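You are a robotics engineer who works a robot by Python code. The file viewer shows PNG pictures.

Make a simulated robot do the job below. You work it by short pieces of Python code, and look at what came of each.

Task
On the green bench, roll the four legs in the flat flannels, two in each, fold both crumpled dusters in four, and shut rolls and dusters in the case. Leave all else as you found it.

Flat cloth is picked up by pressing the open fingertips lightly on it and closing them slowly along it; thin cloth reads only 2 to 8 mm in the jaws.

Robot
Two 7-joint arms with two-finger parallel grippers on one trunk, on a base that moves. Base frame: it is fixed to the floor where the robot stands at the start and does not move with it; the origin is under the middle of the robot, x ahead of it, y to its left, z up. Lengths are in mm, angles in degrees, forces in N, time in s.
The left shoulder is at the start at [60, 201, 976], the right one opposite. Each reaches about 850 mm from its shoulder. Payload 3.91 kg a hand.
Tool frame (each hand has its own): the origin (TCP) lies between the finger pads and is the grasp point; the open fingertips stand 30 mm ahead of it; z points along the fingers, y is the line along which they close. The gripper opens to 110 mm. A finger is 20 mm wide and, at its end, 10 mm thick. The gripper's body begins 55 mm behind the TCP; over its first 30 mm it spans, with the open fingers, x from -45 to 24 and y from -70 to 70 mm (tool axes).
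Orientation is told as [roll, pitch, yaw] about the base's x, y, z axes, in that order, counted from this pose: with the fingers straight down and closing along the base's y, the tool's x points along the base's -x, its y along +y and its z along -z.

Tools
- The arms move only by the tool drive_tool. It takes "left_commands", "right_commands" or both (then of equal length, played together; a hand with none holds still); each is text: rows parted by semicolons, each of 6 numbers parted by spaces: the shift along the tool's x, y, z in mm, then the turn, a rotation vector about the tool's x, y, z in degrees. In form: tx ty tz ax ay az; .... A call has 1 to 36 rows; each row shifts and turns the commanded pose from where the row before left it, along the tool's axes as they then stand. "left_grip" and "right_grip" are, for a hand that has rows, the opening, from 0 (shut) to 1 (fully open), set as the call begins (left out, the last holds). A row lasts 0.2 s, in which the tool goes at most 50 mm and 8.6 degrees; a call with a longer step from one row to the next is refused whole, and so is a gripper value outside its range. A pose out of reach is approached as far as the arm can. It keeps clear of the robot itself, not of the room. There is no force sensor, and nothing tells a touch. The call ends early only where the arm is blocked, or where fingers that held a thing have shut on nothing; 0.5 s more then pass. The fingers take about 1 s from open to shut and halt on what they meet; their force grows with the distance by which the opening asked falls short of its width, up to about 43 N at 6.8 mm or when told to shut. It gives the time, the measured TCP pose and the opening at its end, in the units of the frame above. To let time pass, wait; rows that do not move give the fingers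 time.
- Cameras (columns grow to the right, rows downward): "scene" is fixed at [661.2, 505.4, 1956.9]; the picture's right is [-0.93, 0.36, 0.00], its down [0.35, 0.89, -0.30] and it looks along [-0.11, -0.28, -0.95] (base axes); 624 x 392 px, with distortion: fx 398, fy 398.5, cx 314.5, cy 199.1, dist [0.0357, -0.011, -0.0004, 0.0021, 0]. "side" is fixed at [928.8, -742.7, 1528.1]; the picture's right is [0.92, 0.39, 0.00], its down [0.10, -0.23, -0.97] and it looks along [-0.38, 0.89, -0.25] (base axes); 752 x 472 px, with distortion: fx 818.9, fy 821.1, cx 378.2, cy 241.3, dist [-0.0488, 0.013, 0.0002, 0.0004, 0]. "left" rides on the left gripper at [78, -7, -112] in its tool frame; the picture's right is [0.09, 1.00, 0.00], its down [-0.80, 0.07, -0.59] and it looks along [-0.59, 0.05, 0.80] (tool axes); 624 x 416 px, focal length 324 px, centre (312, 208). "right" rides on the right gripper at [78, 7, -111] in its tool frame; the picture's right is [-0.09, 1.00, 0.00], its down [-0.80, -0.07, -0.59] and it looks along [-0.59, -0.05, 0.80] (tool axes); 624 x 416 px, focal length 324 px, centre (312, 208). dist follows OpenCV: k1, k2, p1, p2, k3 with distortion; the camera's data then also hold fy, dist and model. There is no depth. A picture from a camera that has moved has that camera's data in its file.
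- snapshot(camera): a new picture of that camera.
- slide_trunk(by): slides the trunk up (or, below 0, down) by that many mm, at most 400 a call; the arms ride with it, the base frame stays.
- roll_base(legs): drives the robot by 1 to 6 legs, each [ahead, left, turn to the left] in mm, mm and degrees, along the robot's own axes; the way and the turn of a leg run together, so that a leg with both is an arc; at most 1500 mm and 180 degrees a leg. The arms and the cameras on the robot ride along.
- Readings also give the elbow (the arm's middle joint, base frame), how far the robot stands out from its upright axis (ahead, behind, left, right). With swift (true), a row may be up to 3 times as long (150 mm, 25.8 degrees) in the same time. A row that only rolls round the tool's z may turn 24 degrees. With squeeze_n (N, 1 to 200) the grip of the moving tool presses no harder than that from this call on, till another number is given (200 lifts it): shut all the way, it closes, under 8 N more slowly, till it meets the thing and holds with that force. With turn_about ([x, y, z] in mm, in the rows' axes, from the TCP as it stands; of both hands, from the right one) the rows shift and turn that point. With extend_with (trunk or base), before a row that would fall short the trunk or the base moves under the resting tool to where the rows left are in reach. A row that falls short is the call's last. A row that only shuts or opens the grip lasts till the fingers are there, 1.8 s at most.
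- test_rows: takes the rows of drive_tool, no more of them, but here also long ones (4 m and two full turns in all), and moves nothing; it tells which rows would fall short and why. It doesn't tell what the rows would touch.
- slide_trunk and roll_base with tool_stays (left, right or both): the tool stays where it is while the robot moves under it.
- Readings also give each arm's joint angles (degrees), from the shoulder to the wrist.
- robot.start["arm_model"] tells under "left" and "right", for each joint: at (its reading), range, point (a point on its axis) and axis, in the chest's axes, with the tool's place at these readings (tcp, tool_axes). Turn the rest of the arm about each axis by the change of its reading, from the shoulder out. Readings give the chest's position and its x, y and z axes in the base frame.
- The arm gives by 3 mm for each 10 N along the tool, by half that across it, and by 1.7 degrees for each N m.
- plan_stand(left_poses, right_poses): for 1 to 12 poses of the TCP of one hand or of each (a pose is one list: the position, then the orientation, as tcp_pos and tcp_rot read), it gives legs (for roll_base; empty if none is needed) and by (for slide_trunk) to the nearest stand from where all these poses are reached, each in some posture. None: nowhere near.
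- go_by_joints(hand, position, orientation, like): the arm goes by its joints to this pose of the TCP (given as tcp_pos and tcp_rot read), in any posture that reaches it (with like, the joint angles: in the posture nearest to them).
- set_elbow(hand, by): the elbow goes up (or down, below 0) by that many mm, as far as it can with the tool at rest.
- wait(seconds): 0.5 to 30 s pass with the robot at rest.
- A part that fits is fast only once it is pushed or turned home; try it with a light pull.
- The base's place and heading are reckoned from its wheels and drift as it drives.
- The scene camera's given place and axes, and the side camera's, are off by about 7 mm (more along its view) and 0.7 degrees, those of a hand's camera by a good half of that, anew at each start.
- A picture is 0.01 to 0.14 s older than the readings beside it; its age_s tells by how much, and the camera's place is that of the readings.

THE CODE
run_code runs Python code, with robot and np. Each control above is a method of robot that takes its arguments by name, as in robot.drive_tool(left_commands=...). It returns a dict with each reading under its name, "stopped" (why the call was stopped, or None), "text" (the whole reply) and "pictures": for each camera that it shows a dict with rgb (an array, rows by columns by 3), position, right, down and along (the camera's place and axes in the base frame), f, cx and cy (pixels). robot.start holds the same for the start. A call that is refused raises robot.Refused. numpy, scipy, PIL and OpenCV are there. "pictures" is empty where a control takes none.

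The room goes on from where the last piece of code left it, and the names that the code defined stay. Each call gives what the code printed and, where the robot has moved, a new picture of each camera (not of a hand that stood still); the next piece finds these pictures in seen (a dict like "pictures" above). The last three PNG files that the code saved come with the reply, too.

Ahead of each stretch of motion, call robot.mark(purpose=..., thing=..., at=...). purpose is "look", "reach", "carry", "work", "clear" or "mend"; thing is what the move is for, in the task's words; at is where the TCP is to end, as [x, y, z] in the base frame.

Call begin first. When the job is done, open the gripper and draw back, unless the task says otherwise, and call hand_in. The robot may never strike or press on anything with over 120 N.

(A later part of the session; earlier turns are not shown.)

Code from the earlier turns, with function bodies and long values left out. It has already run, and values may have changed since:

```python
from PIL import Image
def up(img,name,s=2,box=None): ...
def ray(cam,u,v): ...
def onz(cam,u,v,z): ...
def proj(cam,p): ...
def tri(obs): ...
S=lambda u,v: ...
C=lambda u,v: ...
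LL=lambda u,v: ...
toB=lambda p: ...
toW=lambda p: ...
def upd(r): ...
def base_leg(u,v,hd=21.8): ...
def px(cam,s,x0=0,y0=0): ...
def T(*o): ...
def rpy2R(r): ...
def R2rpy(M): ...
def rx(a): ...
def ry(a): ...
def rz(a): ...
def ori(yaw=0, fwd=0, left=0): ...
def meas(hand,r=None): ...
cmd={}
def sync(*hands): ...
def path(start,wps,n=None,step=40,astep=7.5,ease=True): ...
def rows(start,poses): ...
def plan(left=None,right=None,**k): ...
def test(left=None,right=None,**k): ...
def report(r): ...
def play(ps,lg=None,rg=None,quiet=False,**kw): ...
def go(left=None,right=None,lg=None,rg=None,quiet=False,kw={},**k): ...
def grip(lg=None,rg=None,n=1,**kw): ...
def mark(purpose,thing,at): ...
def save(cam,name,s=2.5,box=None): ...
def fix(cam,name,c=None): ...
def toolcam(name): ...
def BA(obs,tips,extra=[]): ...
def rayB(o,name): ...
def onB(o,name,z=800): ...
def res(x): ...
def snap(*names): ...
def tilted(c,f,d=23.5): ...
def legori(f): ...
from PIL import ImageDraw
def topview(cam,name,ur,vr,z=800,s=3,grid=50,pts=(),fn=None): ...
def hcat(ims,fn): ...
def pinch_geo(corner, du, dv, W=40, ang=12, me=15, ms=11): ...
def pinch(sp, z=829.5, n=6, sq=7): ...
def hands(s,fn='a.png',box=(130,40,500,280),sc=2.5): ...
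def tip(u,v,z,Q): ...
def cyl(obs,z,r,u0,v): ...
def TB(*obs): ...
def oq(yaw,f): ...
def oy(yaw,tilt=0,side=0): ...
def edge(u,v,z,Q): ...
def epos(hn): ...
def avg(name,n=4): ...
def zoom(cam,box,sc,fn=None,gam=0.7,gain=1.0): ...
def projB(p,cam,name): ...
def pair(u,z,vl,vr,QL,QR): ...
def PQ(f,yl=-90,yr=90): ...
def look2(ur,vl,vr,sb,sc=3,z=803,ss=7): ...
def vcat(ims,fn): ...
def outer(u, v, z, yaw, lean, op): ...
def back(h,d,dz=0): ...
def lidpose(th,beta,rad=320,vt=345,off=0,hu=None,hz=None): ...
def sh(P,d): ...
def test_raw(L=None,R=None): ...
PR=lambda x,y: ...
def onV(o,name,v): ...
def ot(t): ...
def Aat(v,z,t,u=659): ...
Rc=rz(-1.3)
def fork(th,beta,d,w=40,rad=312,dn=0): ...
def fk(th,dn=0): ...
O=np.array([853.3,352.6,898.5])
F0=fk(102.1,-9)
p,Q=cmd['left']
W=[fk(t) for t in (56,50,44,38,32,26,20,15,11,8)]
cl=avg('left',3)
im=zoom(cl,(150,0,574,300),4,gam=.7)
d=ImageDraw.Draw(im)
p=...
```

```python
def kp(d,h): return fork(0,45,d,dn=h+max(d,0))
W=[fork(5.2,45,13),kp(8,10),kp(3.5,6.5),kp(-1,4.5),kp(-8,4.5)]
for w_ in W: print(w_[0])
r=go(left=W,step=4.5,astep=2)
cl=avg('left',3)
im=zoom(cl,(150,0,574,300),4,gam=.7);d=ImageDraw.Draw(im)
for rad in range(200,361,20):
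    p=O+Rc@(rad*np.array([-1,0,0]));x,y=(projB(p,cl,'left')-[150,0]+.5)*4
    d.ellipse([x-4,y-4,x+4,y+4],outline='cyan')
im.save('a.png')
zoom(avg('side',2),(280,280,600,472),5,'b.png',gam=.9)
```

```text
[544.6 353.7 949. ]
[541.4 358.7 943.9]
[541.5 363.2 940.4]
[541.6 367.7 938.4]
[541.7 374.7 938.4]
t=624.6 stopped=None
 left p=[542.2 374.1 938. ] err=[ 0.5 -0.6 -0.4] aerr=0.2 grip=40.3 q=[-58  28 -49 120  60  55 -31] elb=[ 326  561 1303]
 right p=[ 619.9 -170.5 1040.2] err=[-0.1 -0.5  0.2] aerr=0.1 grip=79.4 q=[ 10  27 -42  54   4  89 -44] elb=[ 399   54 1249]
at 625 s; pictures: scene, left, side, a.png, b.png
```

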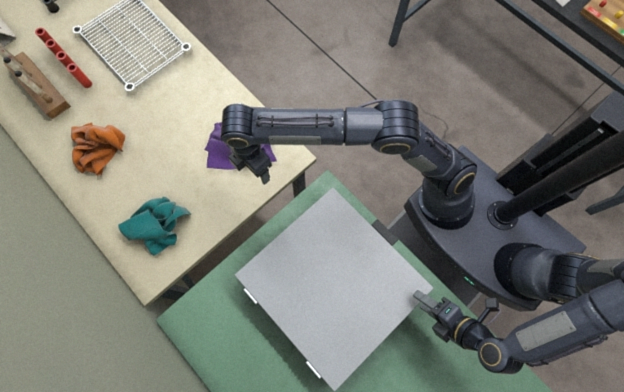

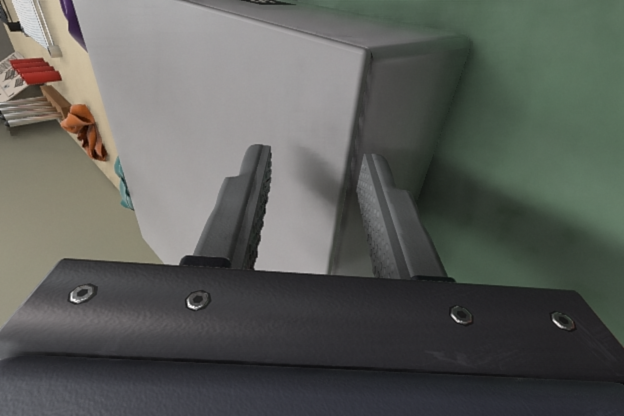

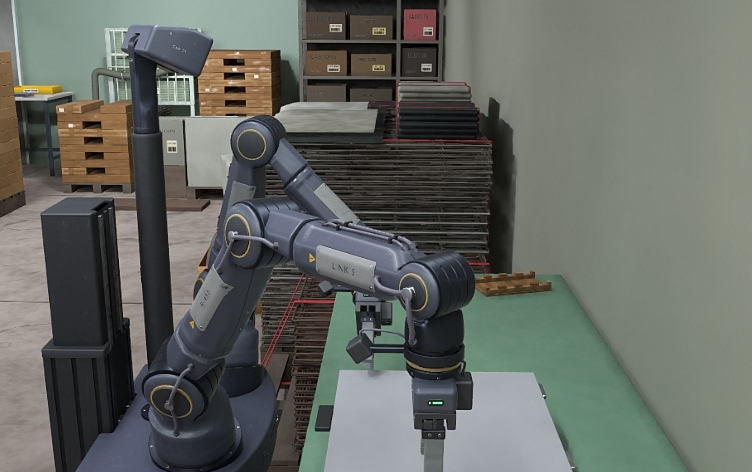

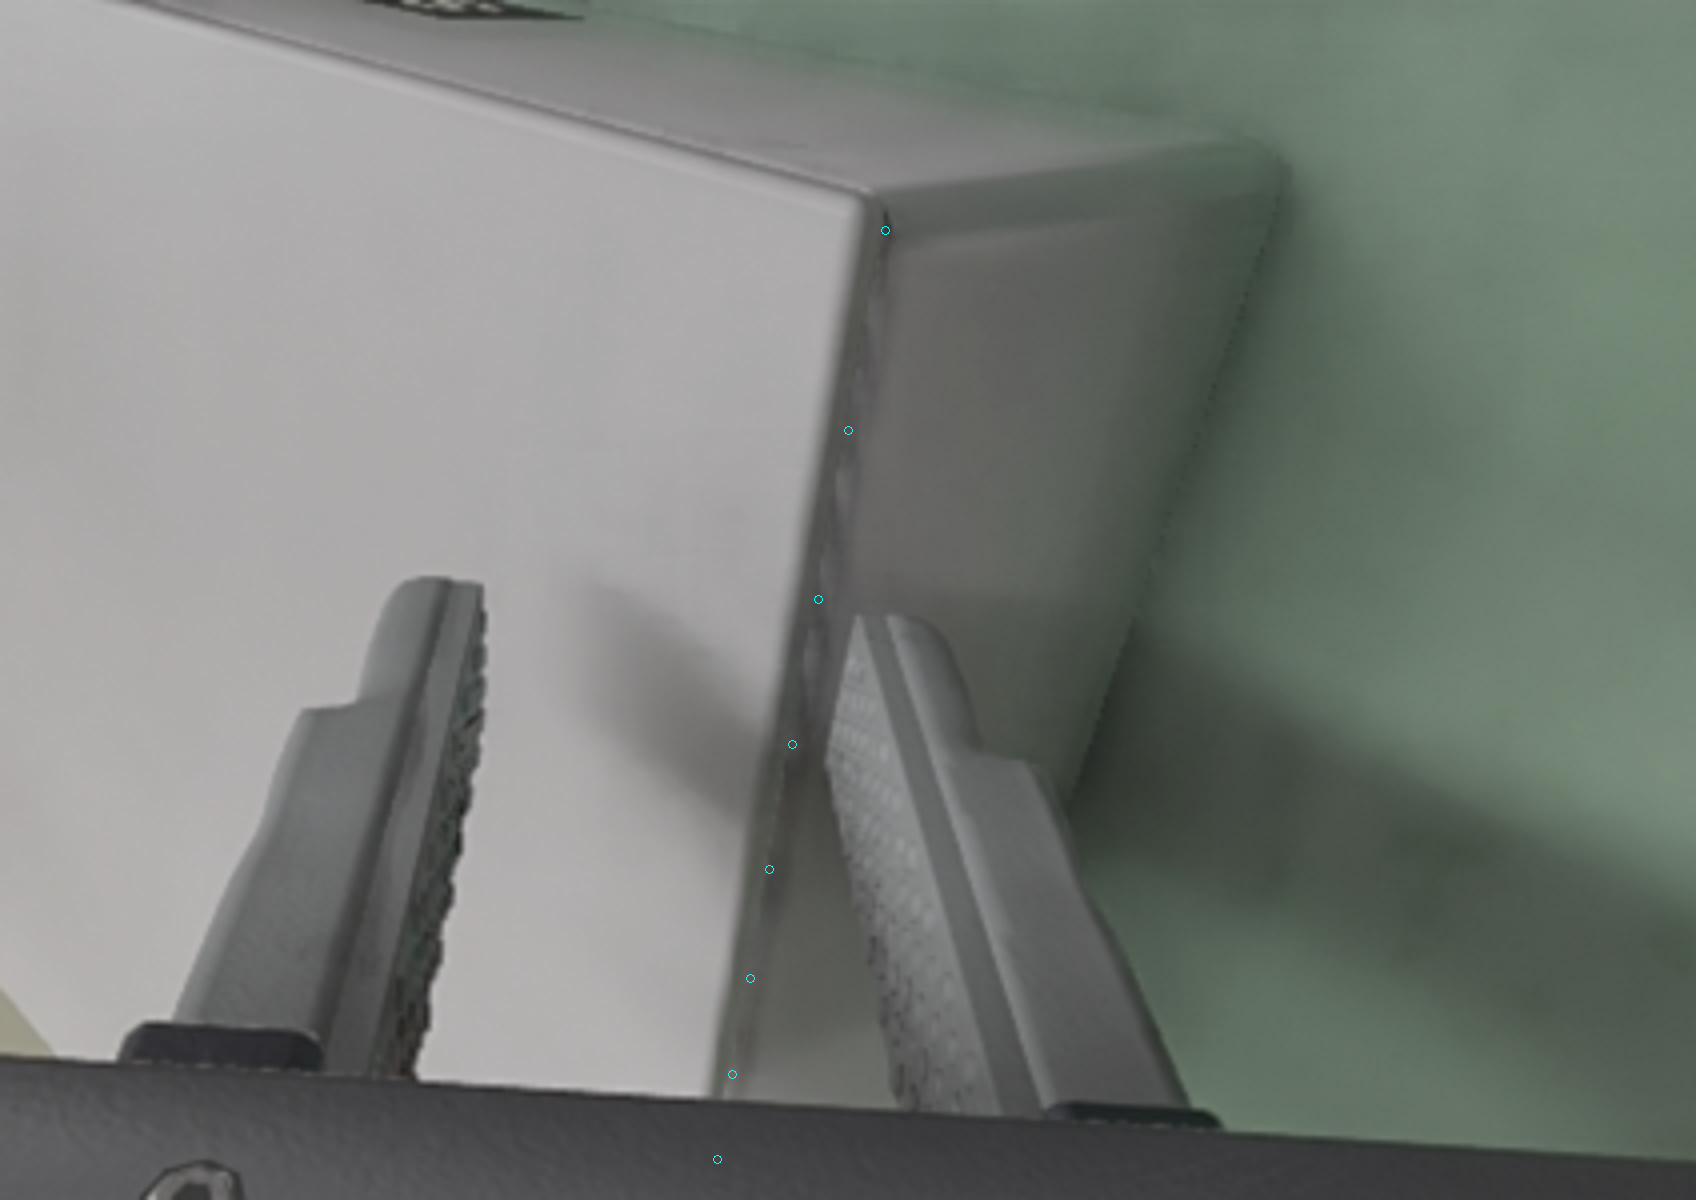

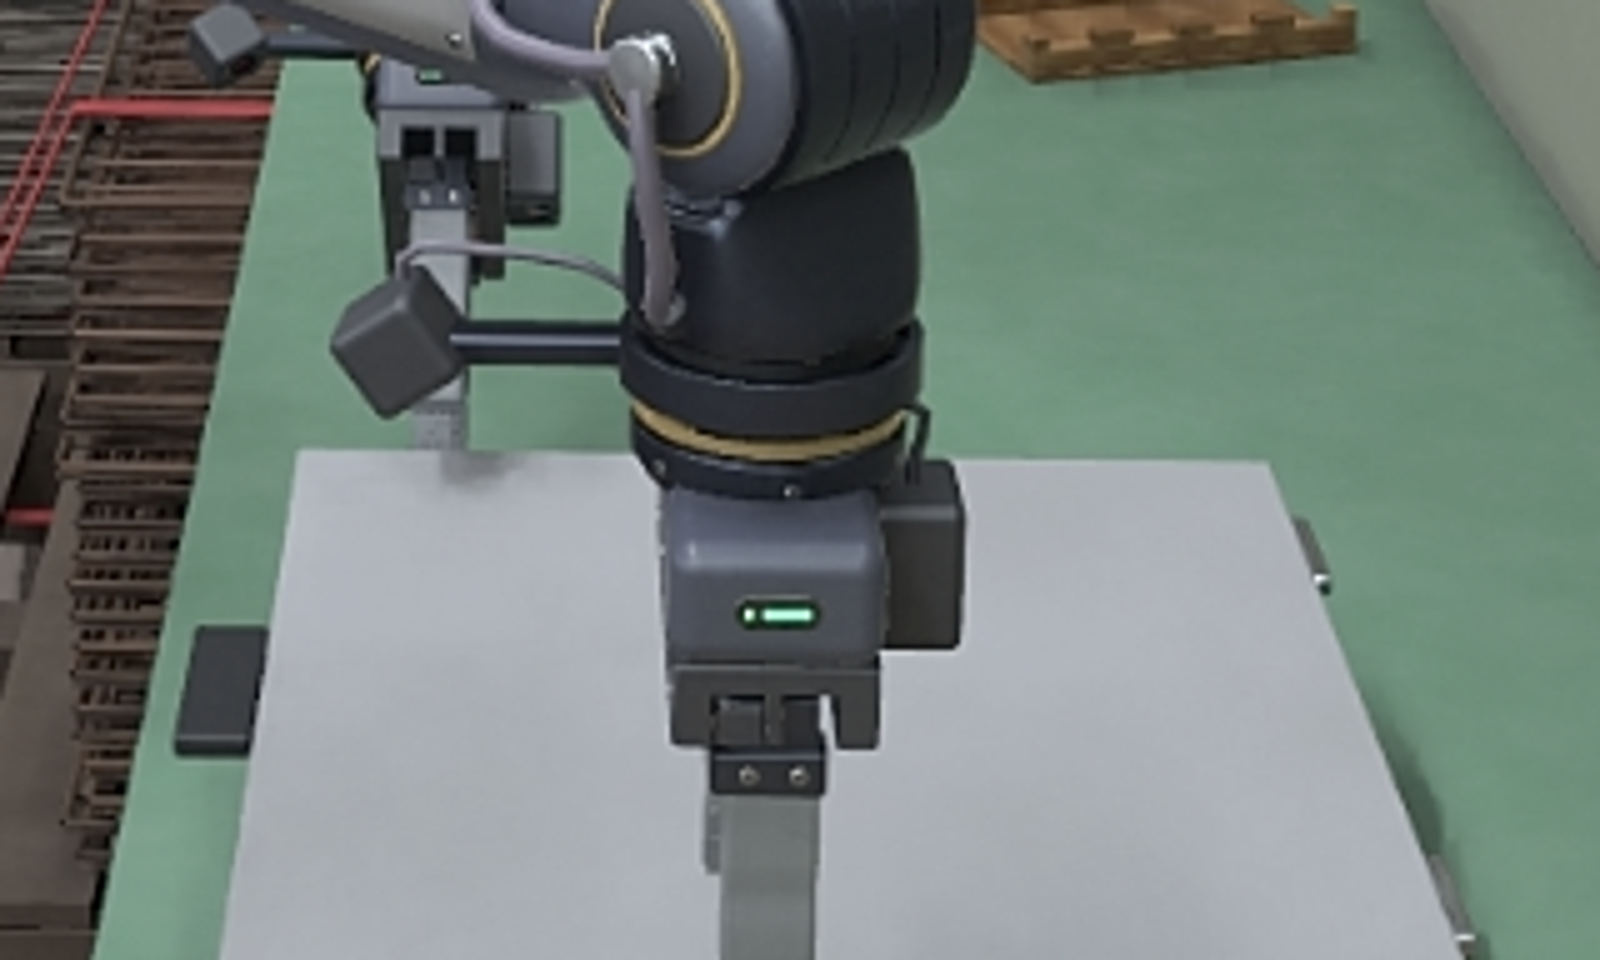

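```python
p,Q=cmd['left']
E=(np.array([500,490,1060.]),rz(20)@Q)
mark('clear','case',E[0])
W=[(p-40*Q[:,2],Q),E]
print(test(W,None,step=35)[:200])
r=go(left=W,lg=90,step=35)
cl=avg('left',3);zoom(cl,(0,0,624,300),3,'a.png',gam=.7)
zoom(avg('scene',3),(150,150,500,392),5,'b.png')
```

```text
every row is in reach
t=627.0 stopped=None
 left p=[ 500.4  489.1 1059.7] err=[ 0.4 -0.9 -0.3] aerr=0.1 grip=89.6 q=[-65 -21 -41 123   2  52  38] elb=[ 191  796 1234]
 right p=[ 619.9 -169.8 1040.5] err=[-0.1  0.2  0.5] aerr=0.2 grip=79.4 q=[ 10  28 -42  54   4  90 -44] elb=[ 399   53 1248]
at 627 s; pictures: scene, left, side, a.png, b.png
```

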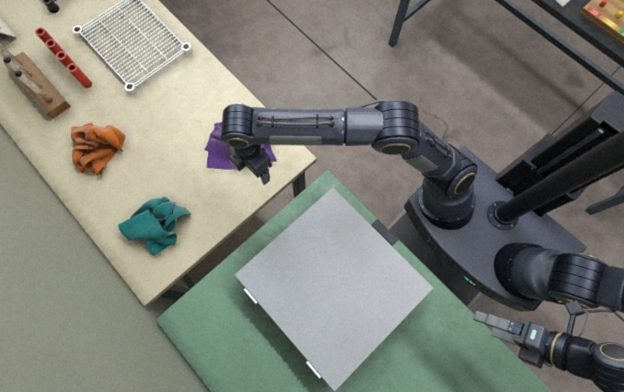

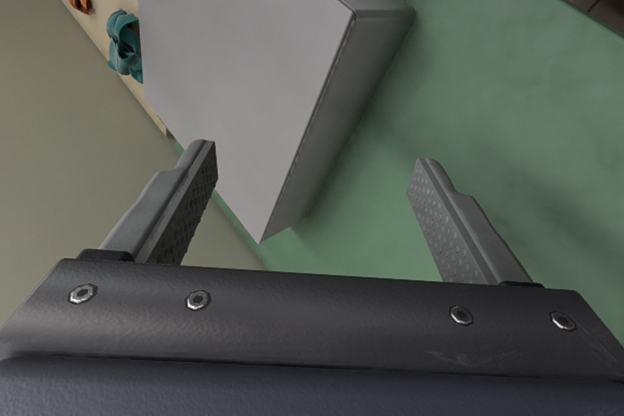

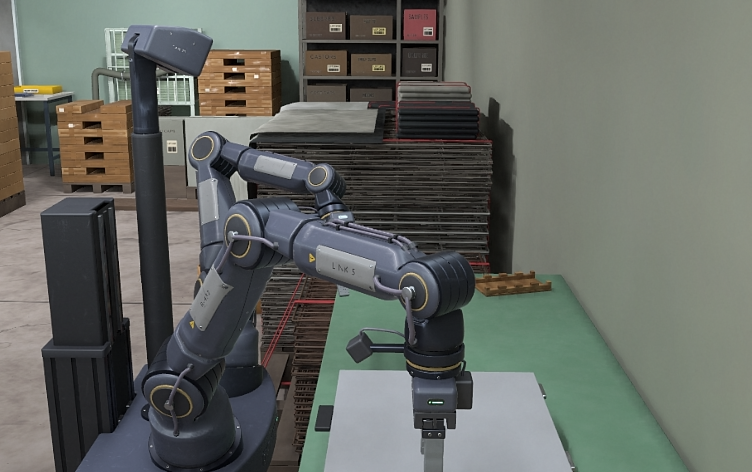

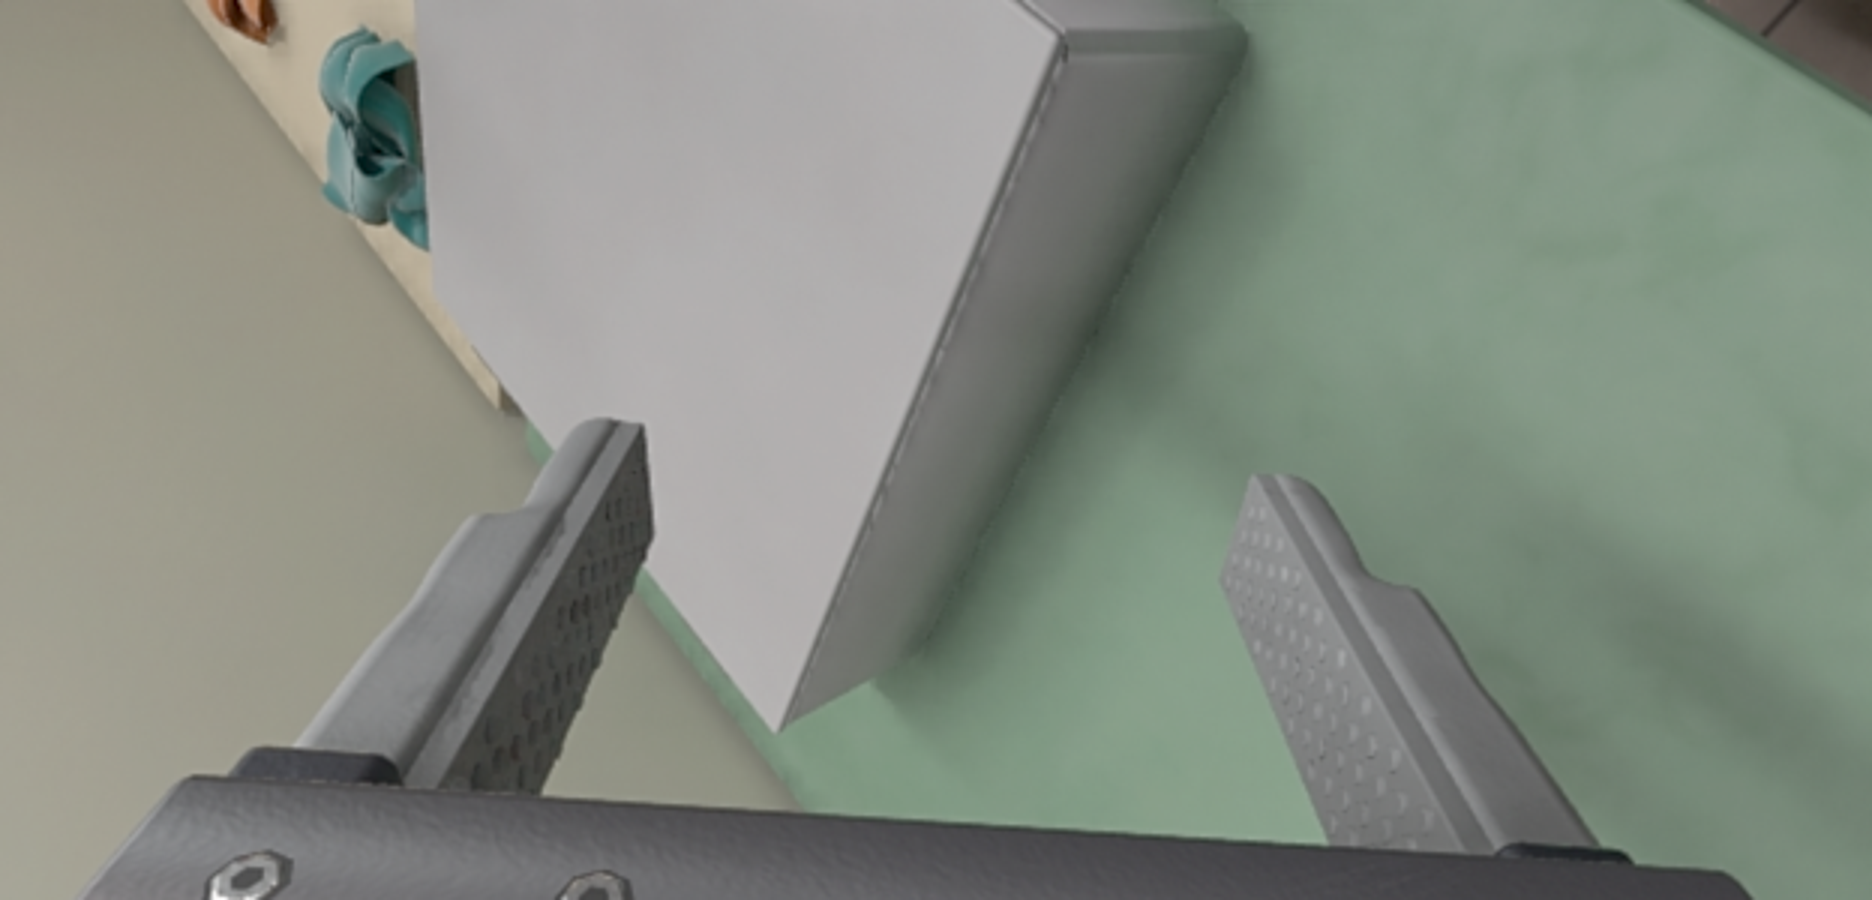

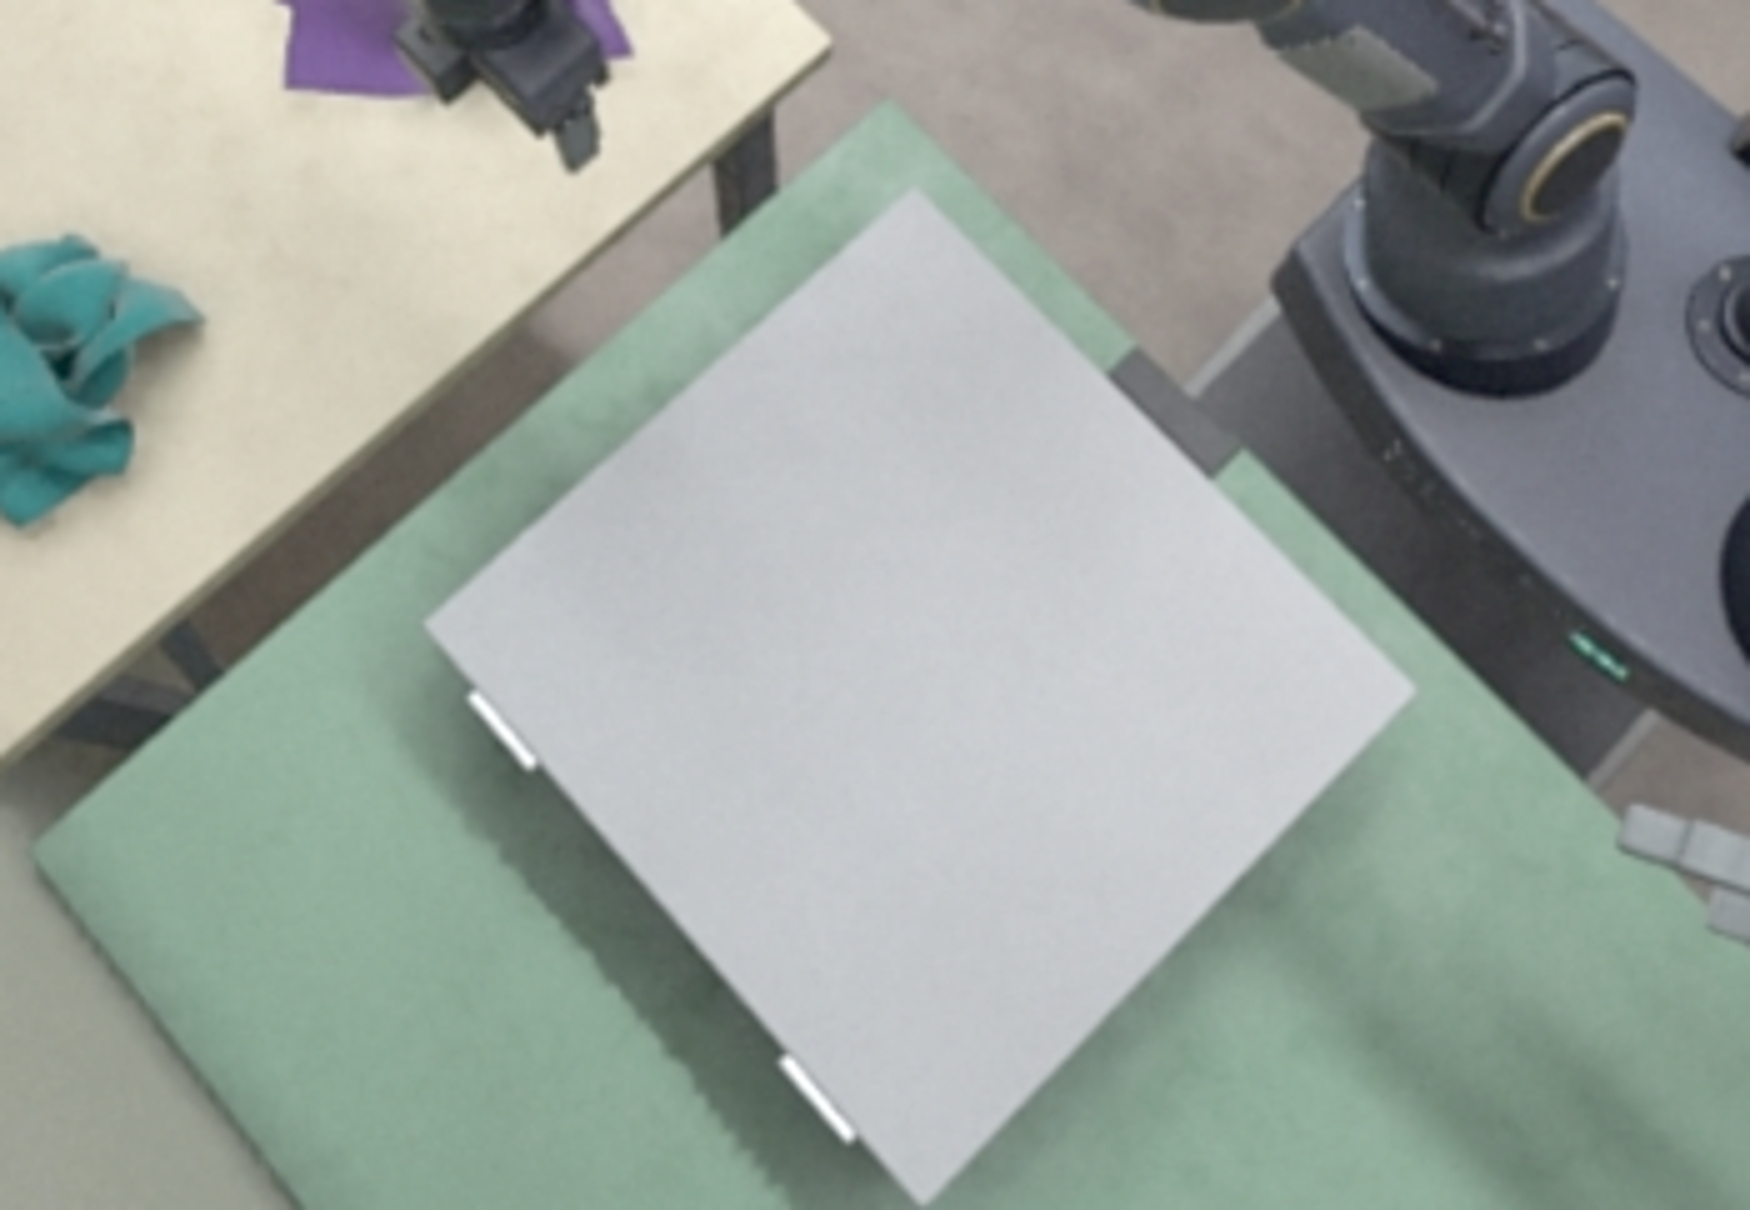

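```python
S=robot.start['pictures']
print(S.keys())
now=avg('scene',3);ns=avg('side',3)
vcat([hcat([zoom(S['scene'],(0,0,624,392),1.5,gam=1),zoom(now,(0,0,624,392),1.5,gam=1)],'t.png') or Image.open('t.png'),hcat([zoom(S['side'],(280,200,680,472),2.34,gam=1),zoom(ns,(280,200,680,472),2.34,gam=1)],'t2.png') or Image.open('t2.png')],'a.png')
hcat([zoom(S['left'],(0,0,624,416),1.5,gam=.8),zoom(S['right'],(0,0,624,416),1.5,gam=.8)],'b.png')
```

```text
dict_keys(['scene', 'right', 'left', 'side'])
at 627 s; pictures: t2.png, a.png, b.png
```

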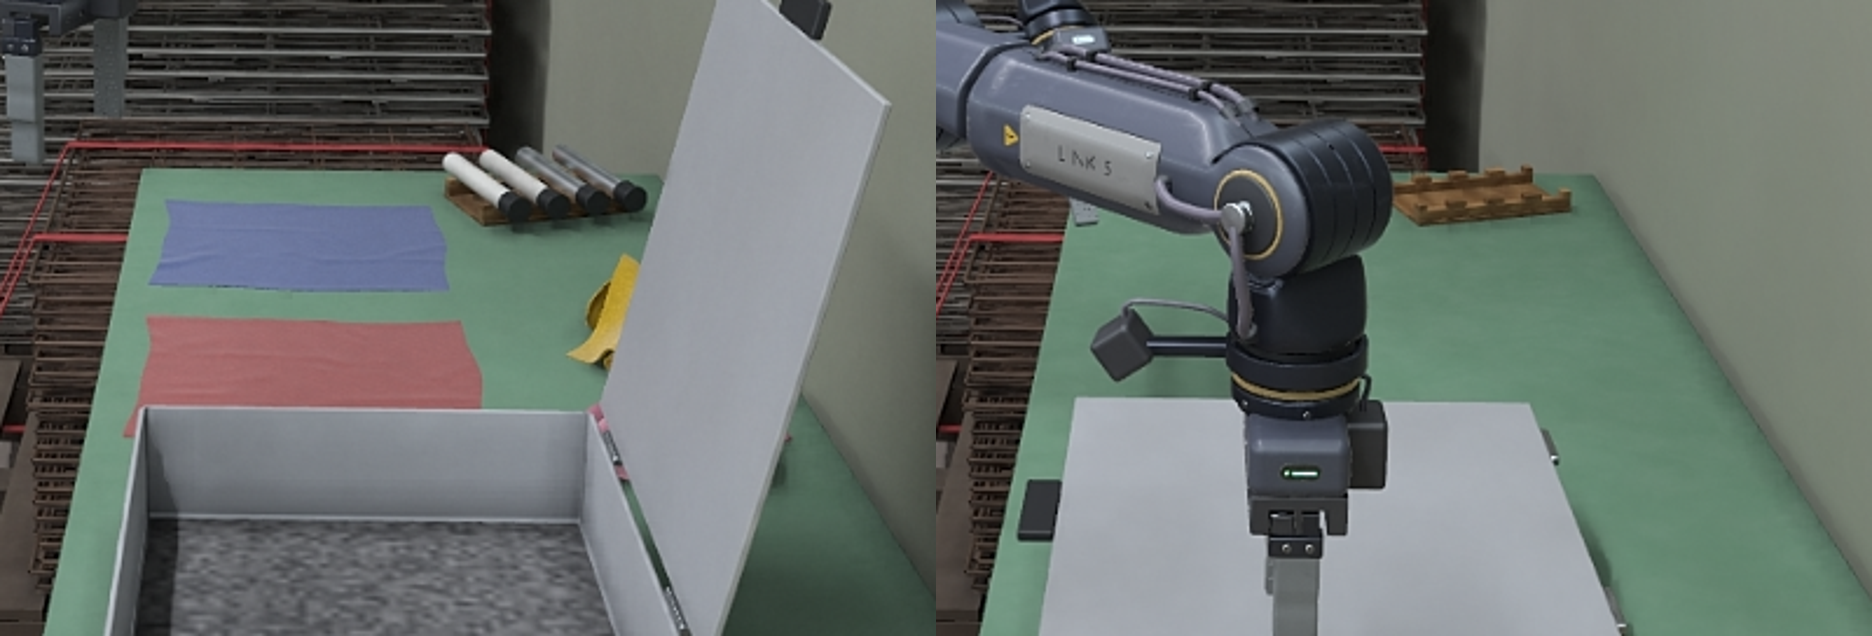

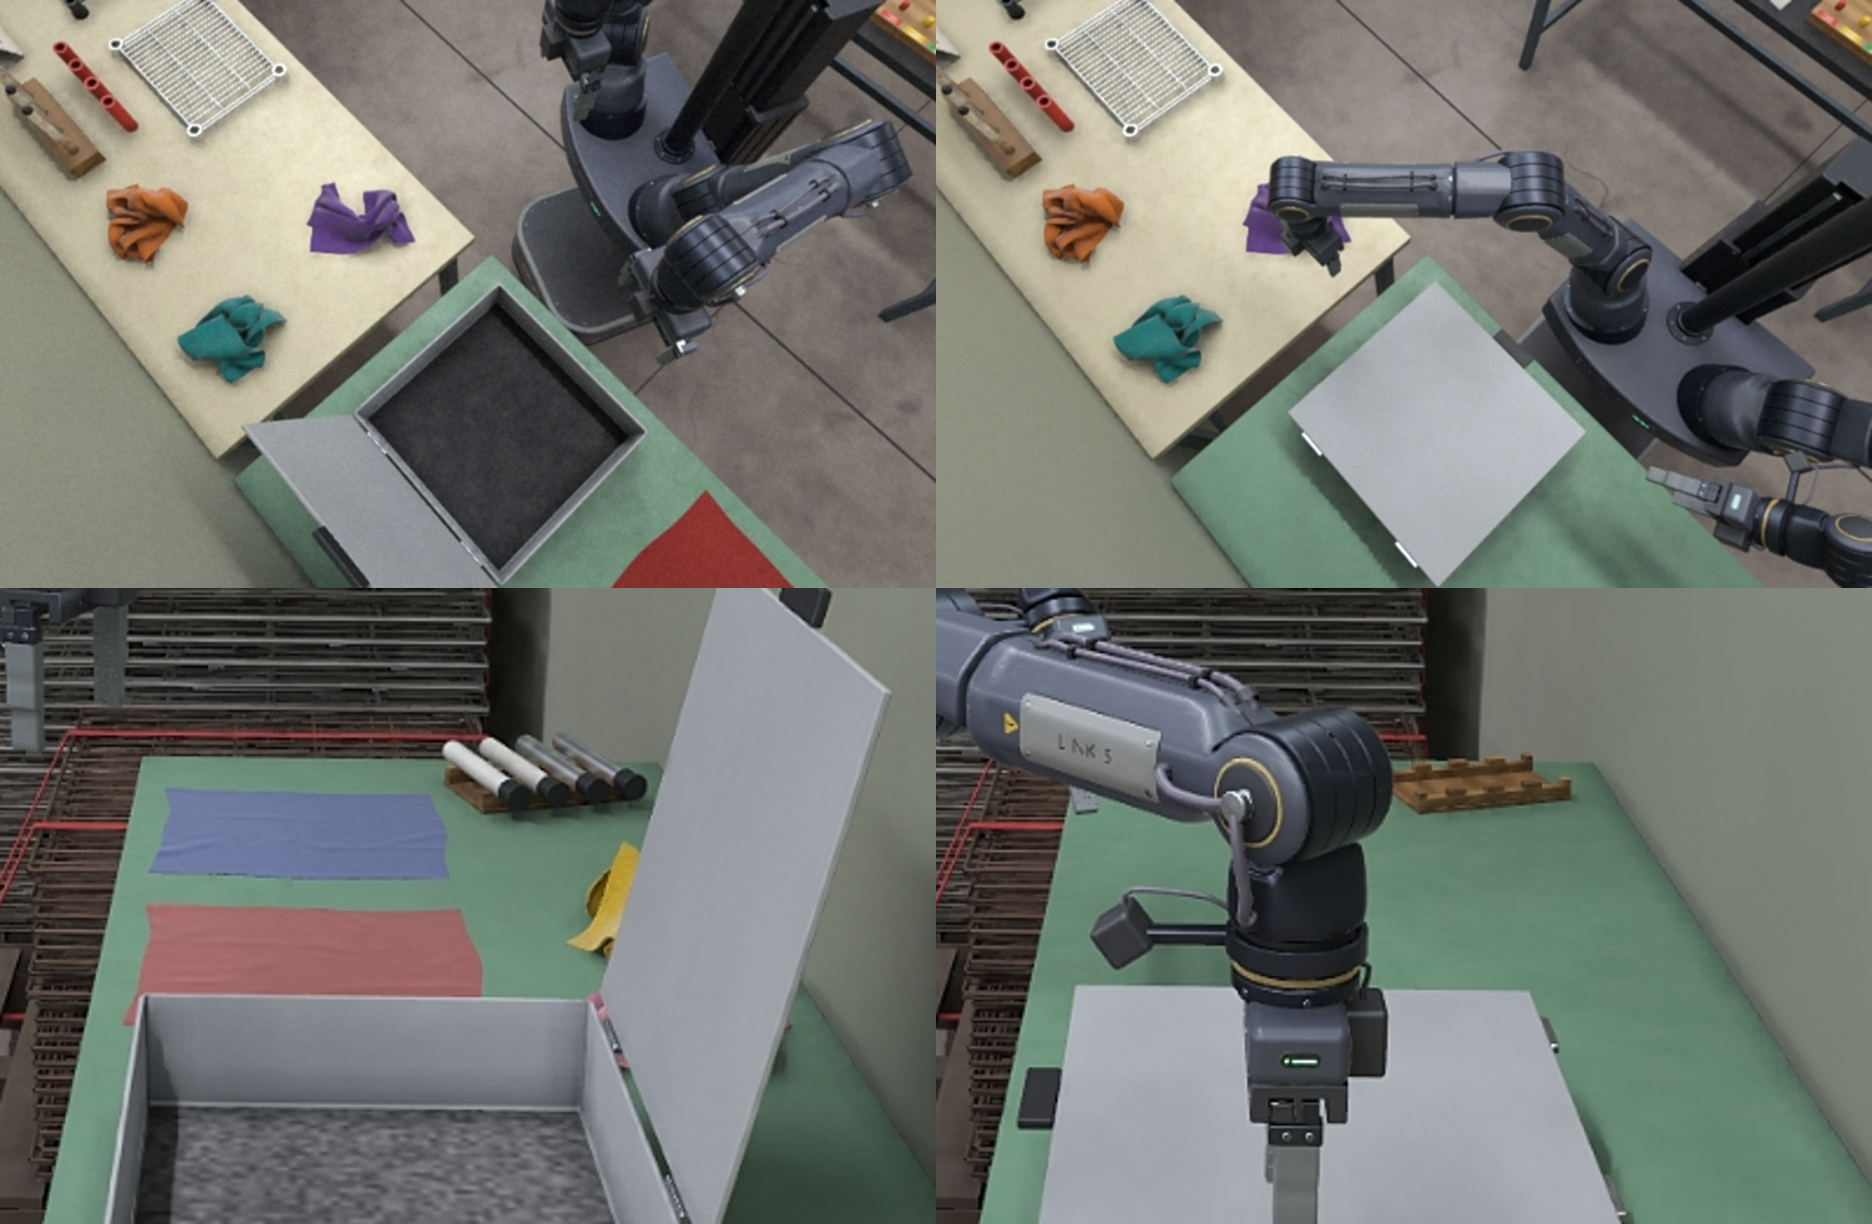

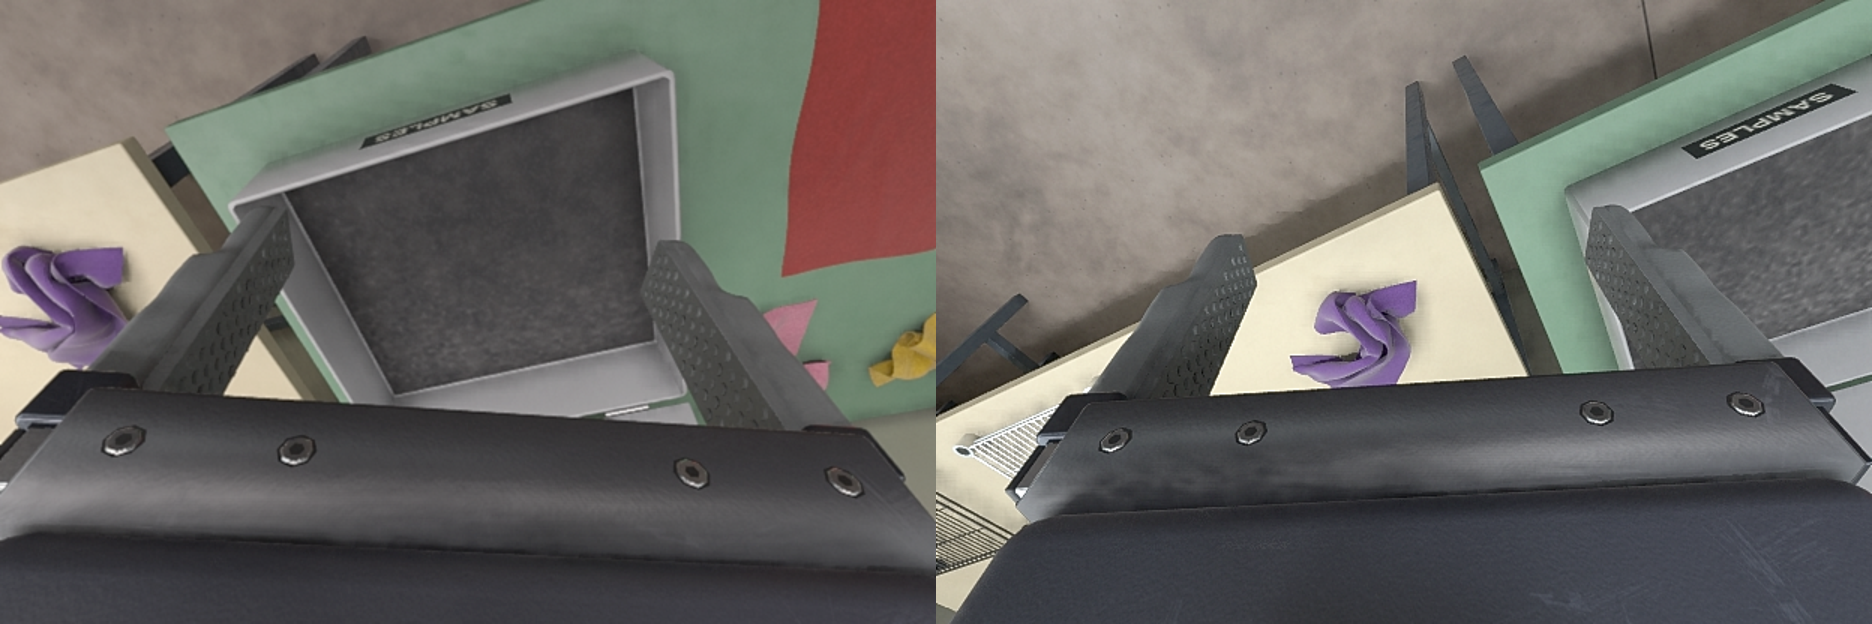

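Request:
hand_in()

```text
Handed in.
```

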